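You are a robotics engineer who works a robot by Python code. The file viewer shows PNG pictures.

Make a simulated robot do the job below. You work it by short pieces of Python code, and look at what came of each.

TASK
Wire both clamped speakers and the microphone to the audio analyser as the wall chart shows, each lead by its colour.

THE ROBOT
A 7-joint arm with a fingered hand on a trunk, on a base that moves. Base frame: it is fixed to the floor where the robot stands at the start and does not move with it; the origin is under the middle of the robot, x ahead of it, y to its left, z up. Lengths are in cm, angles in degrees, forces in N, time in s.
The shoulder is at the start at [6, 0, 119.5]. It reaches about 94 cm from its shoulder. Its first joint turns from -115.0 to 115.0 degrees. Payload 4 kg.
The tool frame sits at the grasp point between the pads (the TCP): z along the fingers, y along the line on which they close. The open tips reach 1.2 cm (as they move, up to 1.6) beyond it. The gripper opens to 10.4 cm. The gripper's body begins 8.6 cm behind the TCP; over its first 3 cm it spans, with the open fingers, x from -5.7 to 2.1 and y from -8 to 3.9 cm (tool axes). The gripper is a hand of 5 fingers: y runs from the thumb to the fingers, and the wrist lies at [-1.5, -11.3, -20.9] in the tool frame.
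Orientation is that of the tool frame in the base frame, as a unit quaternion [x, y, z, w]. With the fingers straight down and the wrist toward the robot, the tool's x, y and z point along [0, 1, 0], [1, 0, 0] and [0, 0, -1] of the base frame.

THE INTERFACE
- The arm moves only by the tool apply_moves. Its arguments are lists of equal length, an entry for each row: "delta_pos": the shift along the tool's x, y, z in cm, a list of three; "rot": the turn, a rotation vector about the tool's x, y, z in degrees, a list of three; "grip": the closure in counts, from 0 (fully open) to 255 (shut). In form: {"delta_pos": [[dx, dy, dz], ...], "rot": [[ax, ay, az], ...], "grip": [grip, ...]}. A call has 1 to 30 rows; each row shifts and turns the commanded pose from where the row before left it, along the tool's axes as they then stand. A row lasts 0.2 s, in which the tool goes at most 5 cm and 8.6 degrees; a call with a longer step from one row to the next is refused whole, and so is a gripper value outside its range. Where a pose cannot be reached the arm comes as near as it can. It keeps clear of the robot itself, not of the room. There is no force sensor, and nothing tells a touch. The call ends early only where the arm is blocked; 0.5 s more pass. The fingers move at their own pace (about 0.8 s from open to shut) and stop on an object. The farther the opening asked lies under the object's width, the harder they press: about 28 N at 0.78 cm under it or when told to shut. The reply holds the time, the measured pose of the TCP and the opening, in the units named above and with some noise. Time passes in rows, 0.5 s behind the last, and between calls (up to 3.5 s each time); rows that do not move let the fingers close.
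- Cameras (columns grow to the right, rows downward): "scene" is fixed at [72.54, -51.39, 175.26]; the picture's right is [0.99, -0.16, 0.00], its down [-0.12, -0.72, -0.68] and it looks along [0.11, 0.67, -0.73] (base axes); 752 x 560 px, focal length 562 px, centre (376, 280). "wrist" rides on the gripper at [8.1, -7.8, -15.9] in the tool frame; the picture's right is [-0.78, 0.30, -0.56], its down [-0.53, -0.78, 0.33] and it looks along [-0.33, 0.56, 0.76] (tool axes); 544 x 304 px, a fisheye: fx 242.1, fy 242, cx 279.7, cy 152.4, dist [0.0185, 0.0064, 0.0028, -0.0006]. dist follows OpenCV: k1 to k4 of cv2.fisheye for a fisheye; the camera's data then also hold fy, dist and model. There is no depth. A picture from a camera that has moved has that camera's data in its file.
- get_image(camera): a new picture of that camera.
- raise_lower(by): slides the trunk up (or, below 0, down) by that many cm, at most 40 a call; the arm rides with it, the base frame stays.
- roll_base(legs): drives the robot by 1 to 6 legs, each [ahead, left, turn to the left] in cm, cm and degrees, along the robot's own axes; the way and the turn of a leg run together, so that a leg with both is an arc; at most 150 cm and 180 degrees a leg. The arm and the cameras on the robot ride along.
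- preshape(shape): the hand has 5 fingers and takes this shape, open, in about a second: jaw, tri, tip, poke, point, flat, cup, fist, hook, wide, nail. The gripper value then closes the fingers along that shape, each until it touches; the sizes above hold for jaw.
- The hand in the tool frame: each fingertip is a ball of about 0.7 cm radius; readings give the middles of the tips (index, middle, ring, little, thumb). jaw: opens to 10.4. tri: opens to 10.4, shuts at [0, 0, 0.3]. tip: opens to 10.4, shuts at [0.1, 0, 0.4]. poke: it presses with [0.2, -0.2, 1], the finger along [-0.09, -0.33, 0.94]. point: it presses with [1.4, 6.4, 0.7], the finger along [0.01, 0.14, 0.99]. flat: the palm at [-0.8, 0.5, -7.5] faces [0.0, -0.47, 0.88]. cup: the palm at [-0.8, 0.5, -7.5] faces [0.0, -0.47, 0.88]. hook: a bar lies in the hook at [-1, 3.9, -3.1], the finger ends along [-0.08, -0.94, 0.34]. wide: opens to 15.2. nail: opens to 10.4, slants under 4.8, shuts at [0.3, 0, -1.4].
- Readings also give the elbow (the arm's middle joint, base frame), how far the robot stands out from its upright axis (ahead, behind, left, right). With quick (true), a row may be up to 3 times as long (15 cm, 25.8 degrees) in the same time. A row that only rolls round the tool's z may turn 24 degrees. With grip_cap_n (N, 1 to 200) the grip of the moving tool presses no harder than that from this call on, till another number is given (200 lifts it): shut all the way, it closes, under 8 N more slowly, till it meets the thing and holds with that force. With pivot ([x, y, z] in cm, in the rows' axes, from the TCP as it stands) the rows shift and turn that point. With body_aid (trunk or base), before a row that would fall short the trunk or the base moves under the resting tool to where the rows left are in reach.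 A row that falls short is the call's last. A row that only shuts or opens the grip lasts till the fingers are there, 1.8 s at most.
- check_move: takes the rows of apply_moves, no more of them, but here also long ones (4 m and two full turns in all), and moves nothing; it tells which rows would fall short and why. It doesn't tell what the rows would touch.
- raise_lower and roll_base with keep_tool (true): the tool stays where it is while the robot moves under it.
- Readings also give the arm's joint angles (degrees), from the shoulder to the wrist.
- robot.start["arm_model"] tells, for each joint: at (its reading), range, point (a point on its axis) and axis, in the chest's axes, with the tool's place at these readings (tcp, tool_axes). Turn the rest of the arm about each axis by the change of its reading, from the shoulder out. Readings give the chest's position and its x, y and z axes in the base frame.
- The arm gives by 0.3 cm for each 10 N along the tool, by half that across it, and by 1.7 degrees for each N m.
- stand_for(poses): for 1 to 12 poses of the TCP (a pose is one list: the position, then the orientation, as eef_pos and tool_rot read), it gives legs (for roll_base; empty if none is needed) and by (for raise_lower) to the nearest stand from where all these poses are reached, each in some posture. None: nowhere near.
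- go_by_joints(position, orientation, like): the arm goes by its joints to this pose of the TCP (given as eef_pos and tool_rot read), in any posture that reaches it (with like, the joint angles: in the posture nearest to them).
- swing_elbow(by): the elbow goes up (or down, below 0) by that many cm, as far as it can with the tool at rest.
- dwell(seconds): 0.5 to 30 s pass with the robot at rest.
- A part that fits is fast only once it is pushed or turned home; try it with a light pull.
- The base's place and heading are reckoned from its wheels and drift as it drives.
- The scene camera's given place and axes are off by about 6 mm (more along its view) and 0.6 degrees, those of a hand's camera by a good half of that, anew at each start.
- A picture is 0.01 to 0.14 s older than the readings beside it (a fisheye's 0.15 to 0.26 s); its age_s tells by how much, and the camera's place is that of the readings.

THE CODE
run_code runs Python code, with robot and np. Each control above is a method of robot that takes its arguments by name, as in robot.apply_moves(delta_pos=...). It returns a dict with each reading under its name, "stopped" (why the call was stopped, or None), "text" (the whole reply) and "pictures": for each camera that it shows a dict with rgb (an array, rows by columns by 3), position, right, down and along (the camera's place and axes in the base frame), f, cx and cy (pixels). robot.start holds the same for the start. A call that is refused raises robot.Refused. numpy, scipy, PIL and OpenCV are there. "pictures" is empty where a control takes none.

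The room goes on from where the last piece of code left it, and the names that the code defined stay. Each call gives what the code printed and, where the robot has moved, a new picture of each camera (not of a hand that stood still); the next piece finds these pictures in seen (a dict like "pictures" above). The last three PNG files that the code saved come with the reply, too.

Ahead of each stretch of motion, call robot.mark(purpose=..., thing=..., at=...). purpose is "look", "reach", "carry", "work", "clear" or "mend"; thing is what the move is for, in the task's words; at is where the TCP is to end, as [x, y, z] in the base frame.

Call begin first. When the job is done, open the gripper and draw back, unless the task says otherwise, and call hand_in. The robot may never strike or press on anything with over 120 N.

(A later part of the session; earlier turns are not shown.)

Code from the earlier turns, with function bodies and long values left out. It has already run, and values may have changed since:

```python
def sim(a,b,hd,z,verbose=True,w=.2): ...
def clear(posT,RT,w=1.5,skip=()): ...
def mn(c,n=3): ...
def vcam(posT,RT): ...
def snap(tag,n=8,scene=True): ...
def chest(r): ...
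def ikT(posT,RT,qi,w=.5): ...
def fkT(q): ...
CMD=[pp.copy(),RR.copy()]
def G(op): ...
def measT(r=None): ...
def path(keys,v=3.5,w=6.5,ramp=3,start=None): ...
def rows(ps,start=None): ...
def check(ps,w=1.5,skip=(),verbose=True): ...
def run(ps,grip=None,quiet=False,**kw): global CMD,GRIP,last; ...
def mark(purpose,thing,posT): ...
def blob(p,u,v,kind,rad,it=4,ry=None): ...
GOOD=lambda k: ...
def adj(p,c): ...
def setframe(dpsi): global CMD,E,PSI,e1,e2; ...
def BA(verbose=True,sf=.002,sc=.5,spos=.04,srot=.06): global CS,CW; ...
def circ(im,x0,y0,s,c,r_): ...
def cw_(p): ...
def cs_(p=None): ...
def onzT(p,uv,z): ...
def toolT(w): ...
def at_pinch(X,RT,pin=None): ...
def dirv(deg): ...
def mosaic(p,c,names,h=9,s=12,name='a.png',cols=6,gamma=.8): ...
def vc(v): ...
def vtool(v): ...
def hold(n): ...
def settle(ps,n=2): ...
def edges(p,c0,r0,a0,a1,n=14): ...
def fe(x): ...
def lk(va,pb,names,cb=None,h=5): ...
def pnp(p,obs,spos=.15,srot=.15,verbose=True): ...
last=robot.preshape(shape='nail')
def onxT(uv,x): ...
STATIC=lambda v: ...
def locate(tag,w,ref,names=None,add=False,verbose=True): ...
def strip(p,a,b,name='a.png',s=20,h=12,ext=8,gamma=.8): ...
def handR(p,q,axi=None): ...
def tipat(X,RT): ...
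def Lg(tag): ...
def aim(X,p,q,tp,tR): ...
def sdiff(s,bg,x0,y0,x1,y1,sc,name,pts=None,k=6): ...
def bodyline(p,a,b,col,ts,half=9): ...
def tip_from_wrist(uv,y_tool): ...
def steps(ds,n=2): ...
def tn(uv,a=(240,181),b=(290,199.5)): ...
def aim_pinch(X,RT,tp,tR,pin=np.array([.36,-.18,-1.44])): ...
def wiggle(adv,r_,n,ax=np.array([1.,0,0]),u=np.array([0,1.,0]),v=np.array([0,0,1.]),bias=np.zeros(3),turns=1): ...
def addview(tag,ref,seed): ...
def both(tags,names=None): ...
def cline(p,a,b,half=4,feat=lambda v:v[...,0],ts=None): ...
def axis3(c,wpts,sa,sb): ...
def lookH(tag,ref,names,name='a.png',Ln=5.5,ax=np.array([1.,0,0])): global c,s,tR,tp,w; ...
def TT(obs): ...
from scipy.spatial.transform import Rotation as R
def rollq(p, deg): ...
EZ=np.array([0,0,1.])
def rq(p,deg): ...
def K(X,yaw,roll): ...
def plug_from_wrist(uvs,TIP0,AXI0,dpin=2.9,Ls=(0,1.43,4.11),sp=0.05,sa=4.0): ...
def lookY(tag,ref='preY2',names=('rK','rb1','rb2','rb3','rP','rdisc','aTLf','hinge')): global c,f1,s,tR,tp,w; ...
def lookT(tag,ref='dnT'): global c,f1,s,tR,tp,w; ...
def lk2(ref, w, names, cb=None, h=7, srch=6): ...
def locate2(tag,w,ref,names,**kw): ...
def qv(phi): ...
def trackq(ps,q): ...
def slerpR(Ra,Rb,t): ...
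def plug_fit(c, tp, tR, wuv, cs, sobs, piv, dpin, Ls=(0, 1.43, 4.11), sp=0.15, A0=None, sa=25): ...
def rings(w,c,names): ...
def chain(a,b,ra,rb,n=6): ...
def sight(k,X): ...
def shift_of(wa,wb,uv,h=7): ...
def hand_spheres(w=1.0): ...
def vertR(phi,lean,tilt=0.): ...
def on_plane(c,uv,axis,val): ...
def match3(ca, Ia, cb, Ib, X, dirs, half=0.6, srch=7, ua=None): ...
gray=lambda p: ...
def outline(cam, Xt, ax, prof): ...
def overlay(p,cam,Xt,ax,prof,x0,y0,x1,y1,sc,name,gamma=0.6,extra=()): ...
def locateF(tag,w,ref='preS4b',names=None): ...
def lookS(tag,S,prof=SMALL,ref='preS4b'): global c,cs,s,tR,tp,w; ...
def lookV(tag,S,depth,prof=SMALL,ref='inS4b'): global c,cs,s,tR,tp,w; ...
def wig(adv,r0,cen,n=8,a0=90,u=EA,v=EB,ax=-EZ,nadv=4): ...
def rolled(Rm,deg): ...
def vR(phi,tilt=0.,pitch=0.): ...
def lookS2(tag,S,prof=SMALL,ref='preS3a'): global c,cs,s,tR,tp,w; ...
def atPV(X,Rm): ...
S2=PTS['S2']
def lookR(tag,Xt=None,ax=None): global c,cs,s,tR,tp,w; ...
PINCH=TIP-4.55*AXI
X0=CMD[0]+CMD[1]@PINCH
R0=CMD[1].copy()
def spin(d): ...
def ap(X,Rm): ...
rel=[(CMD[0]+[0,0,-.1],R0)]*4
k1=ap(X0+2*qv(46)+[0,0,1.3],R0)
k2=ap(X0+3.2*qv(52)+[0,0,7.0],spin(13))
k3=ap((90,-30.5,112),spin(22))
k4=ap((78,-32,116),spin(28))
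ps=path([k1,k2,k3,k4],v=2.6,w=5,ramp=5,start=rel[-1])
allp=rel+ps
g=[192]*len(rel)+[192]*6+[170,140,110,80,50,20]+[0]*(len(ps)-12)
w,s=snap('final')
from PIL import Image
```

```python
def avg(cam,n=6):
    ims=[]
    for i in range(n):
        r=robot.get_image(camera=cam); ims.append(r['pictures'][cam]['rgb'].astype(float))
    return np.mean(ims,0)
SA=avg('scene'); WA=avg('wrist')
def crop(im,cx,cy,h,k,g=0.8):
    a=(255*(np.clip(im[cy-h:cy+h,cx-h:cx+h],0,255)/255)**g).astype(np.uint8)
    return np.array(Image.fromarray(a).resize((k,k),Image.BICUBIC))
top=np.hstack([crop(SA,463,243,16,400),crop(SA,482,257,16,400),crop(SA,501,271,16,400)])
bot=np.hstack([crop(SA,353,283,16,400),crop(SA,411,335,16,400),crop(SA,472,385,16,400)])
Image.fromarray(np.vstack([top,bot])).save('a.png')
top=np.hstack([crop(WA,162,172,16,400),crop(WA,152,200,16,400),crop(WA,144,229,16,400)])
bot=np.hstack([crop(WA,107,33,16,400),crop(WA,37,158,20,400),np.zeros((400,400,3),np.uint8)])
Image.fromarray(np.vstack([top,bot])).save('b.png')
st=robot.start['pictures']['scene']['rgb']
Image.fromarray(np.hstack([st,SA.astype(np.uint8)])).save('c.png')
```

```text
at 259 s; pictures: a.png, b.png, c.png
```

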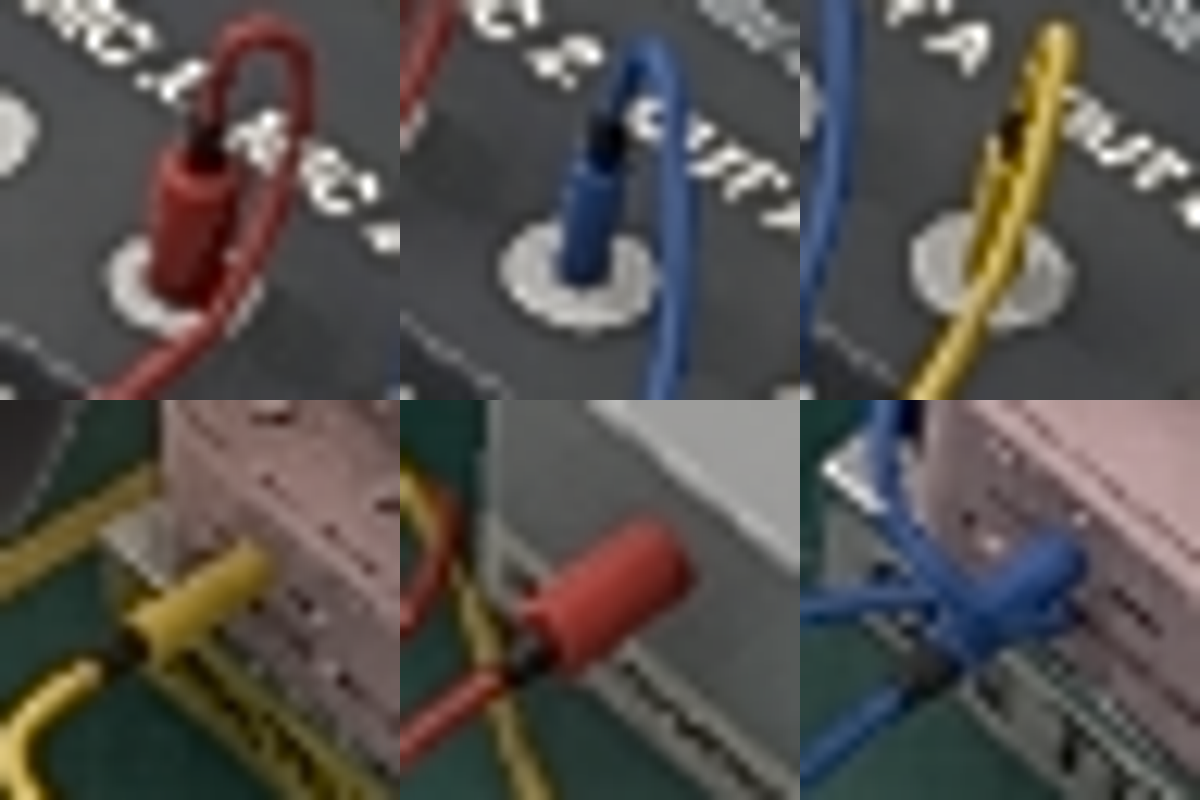

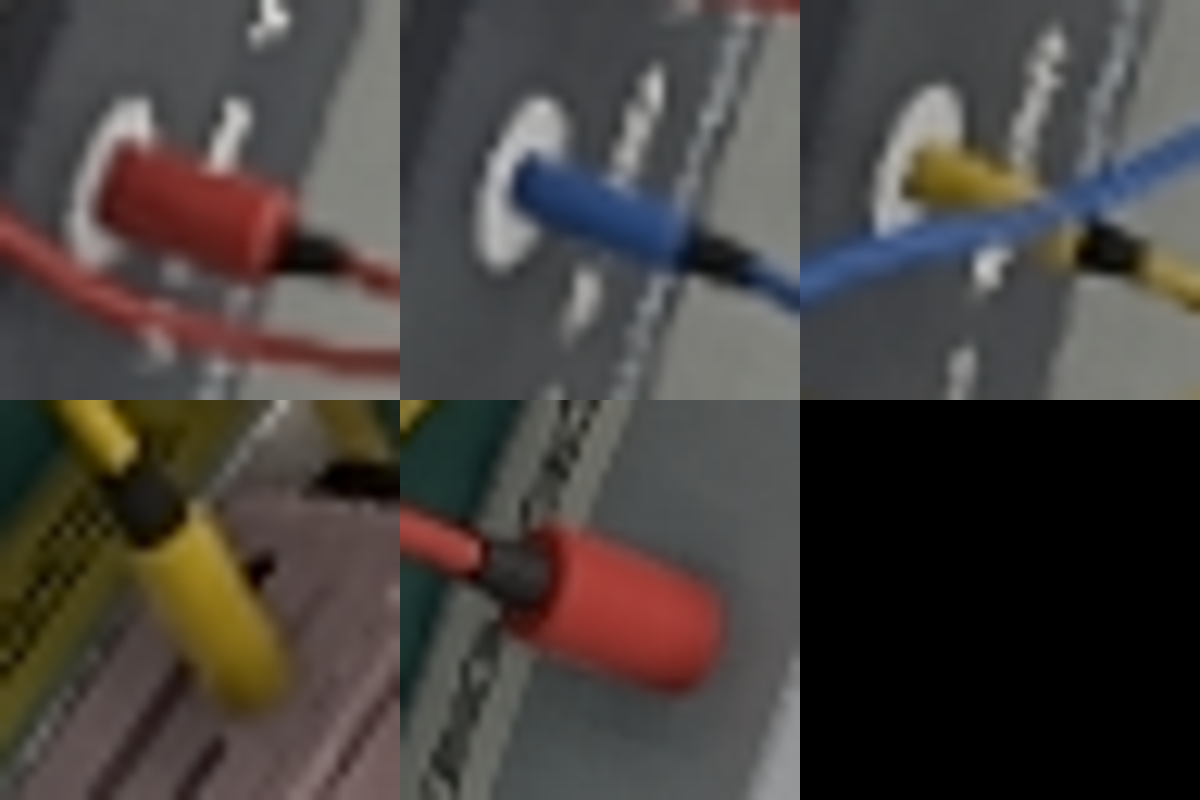

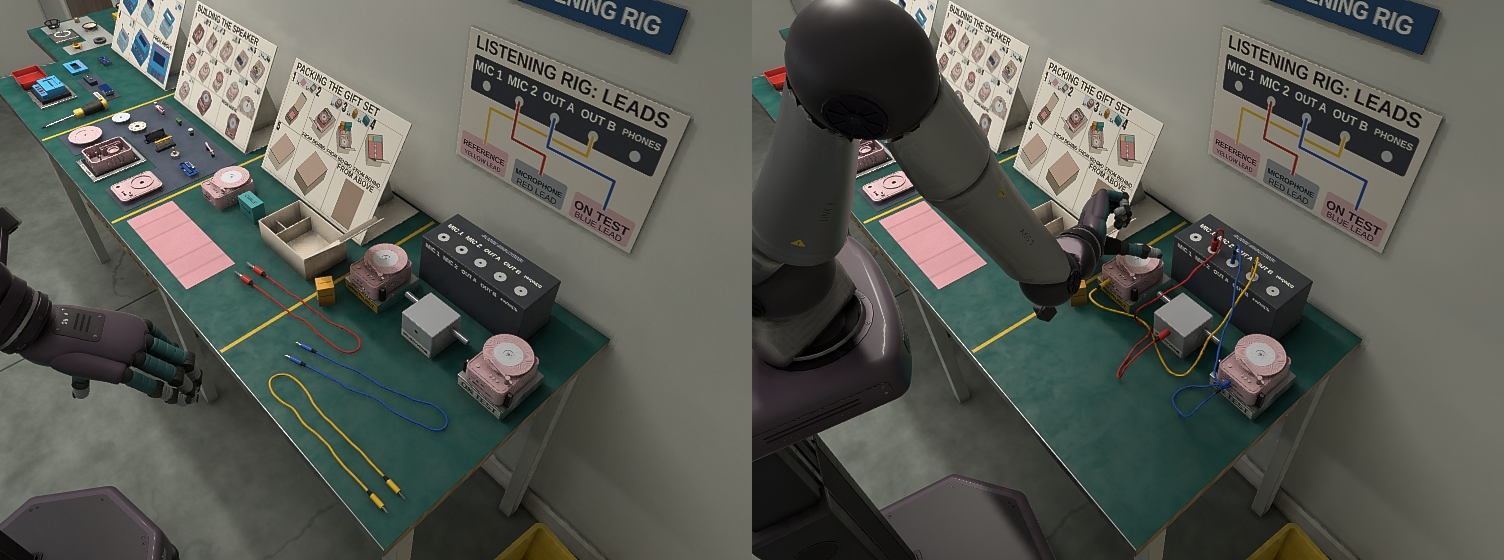

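Request:
hand_in()

```text
Handed in.
```

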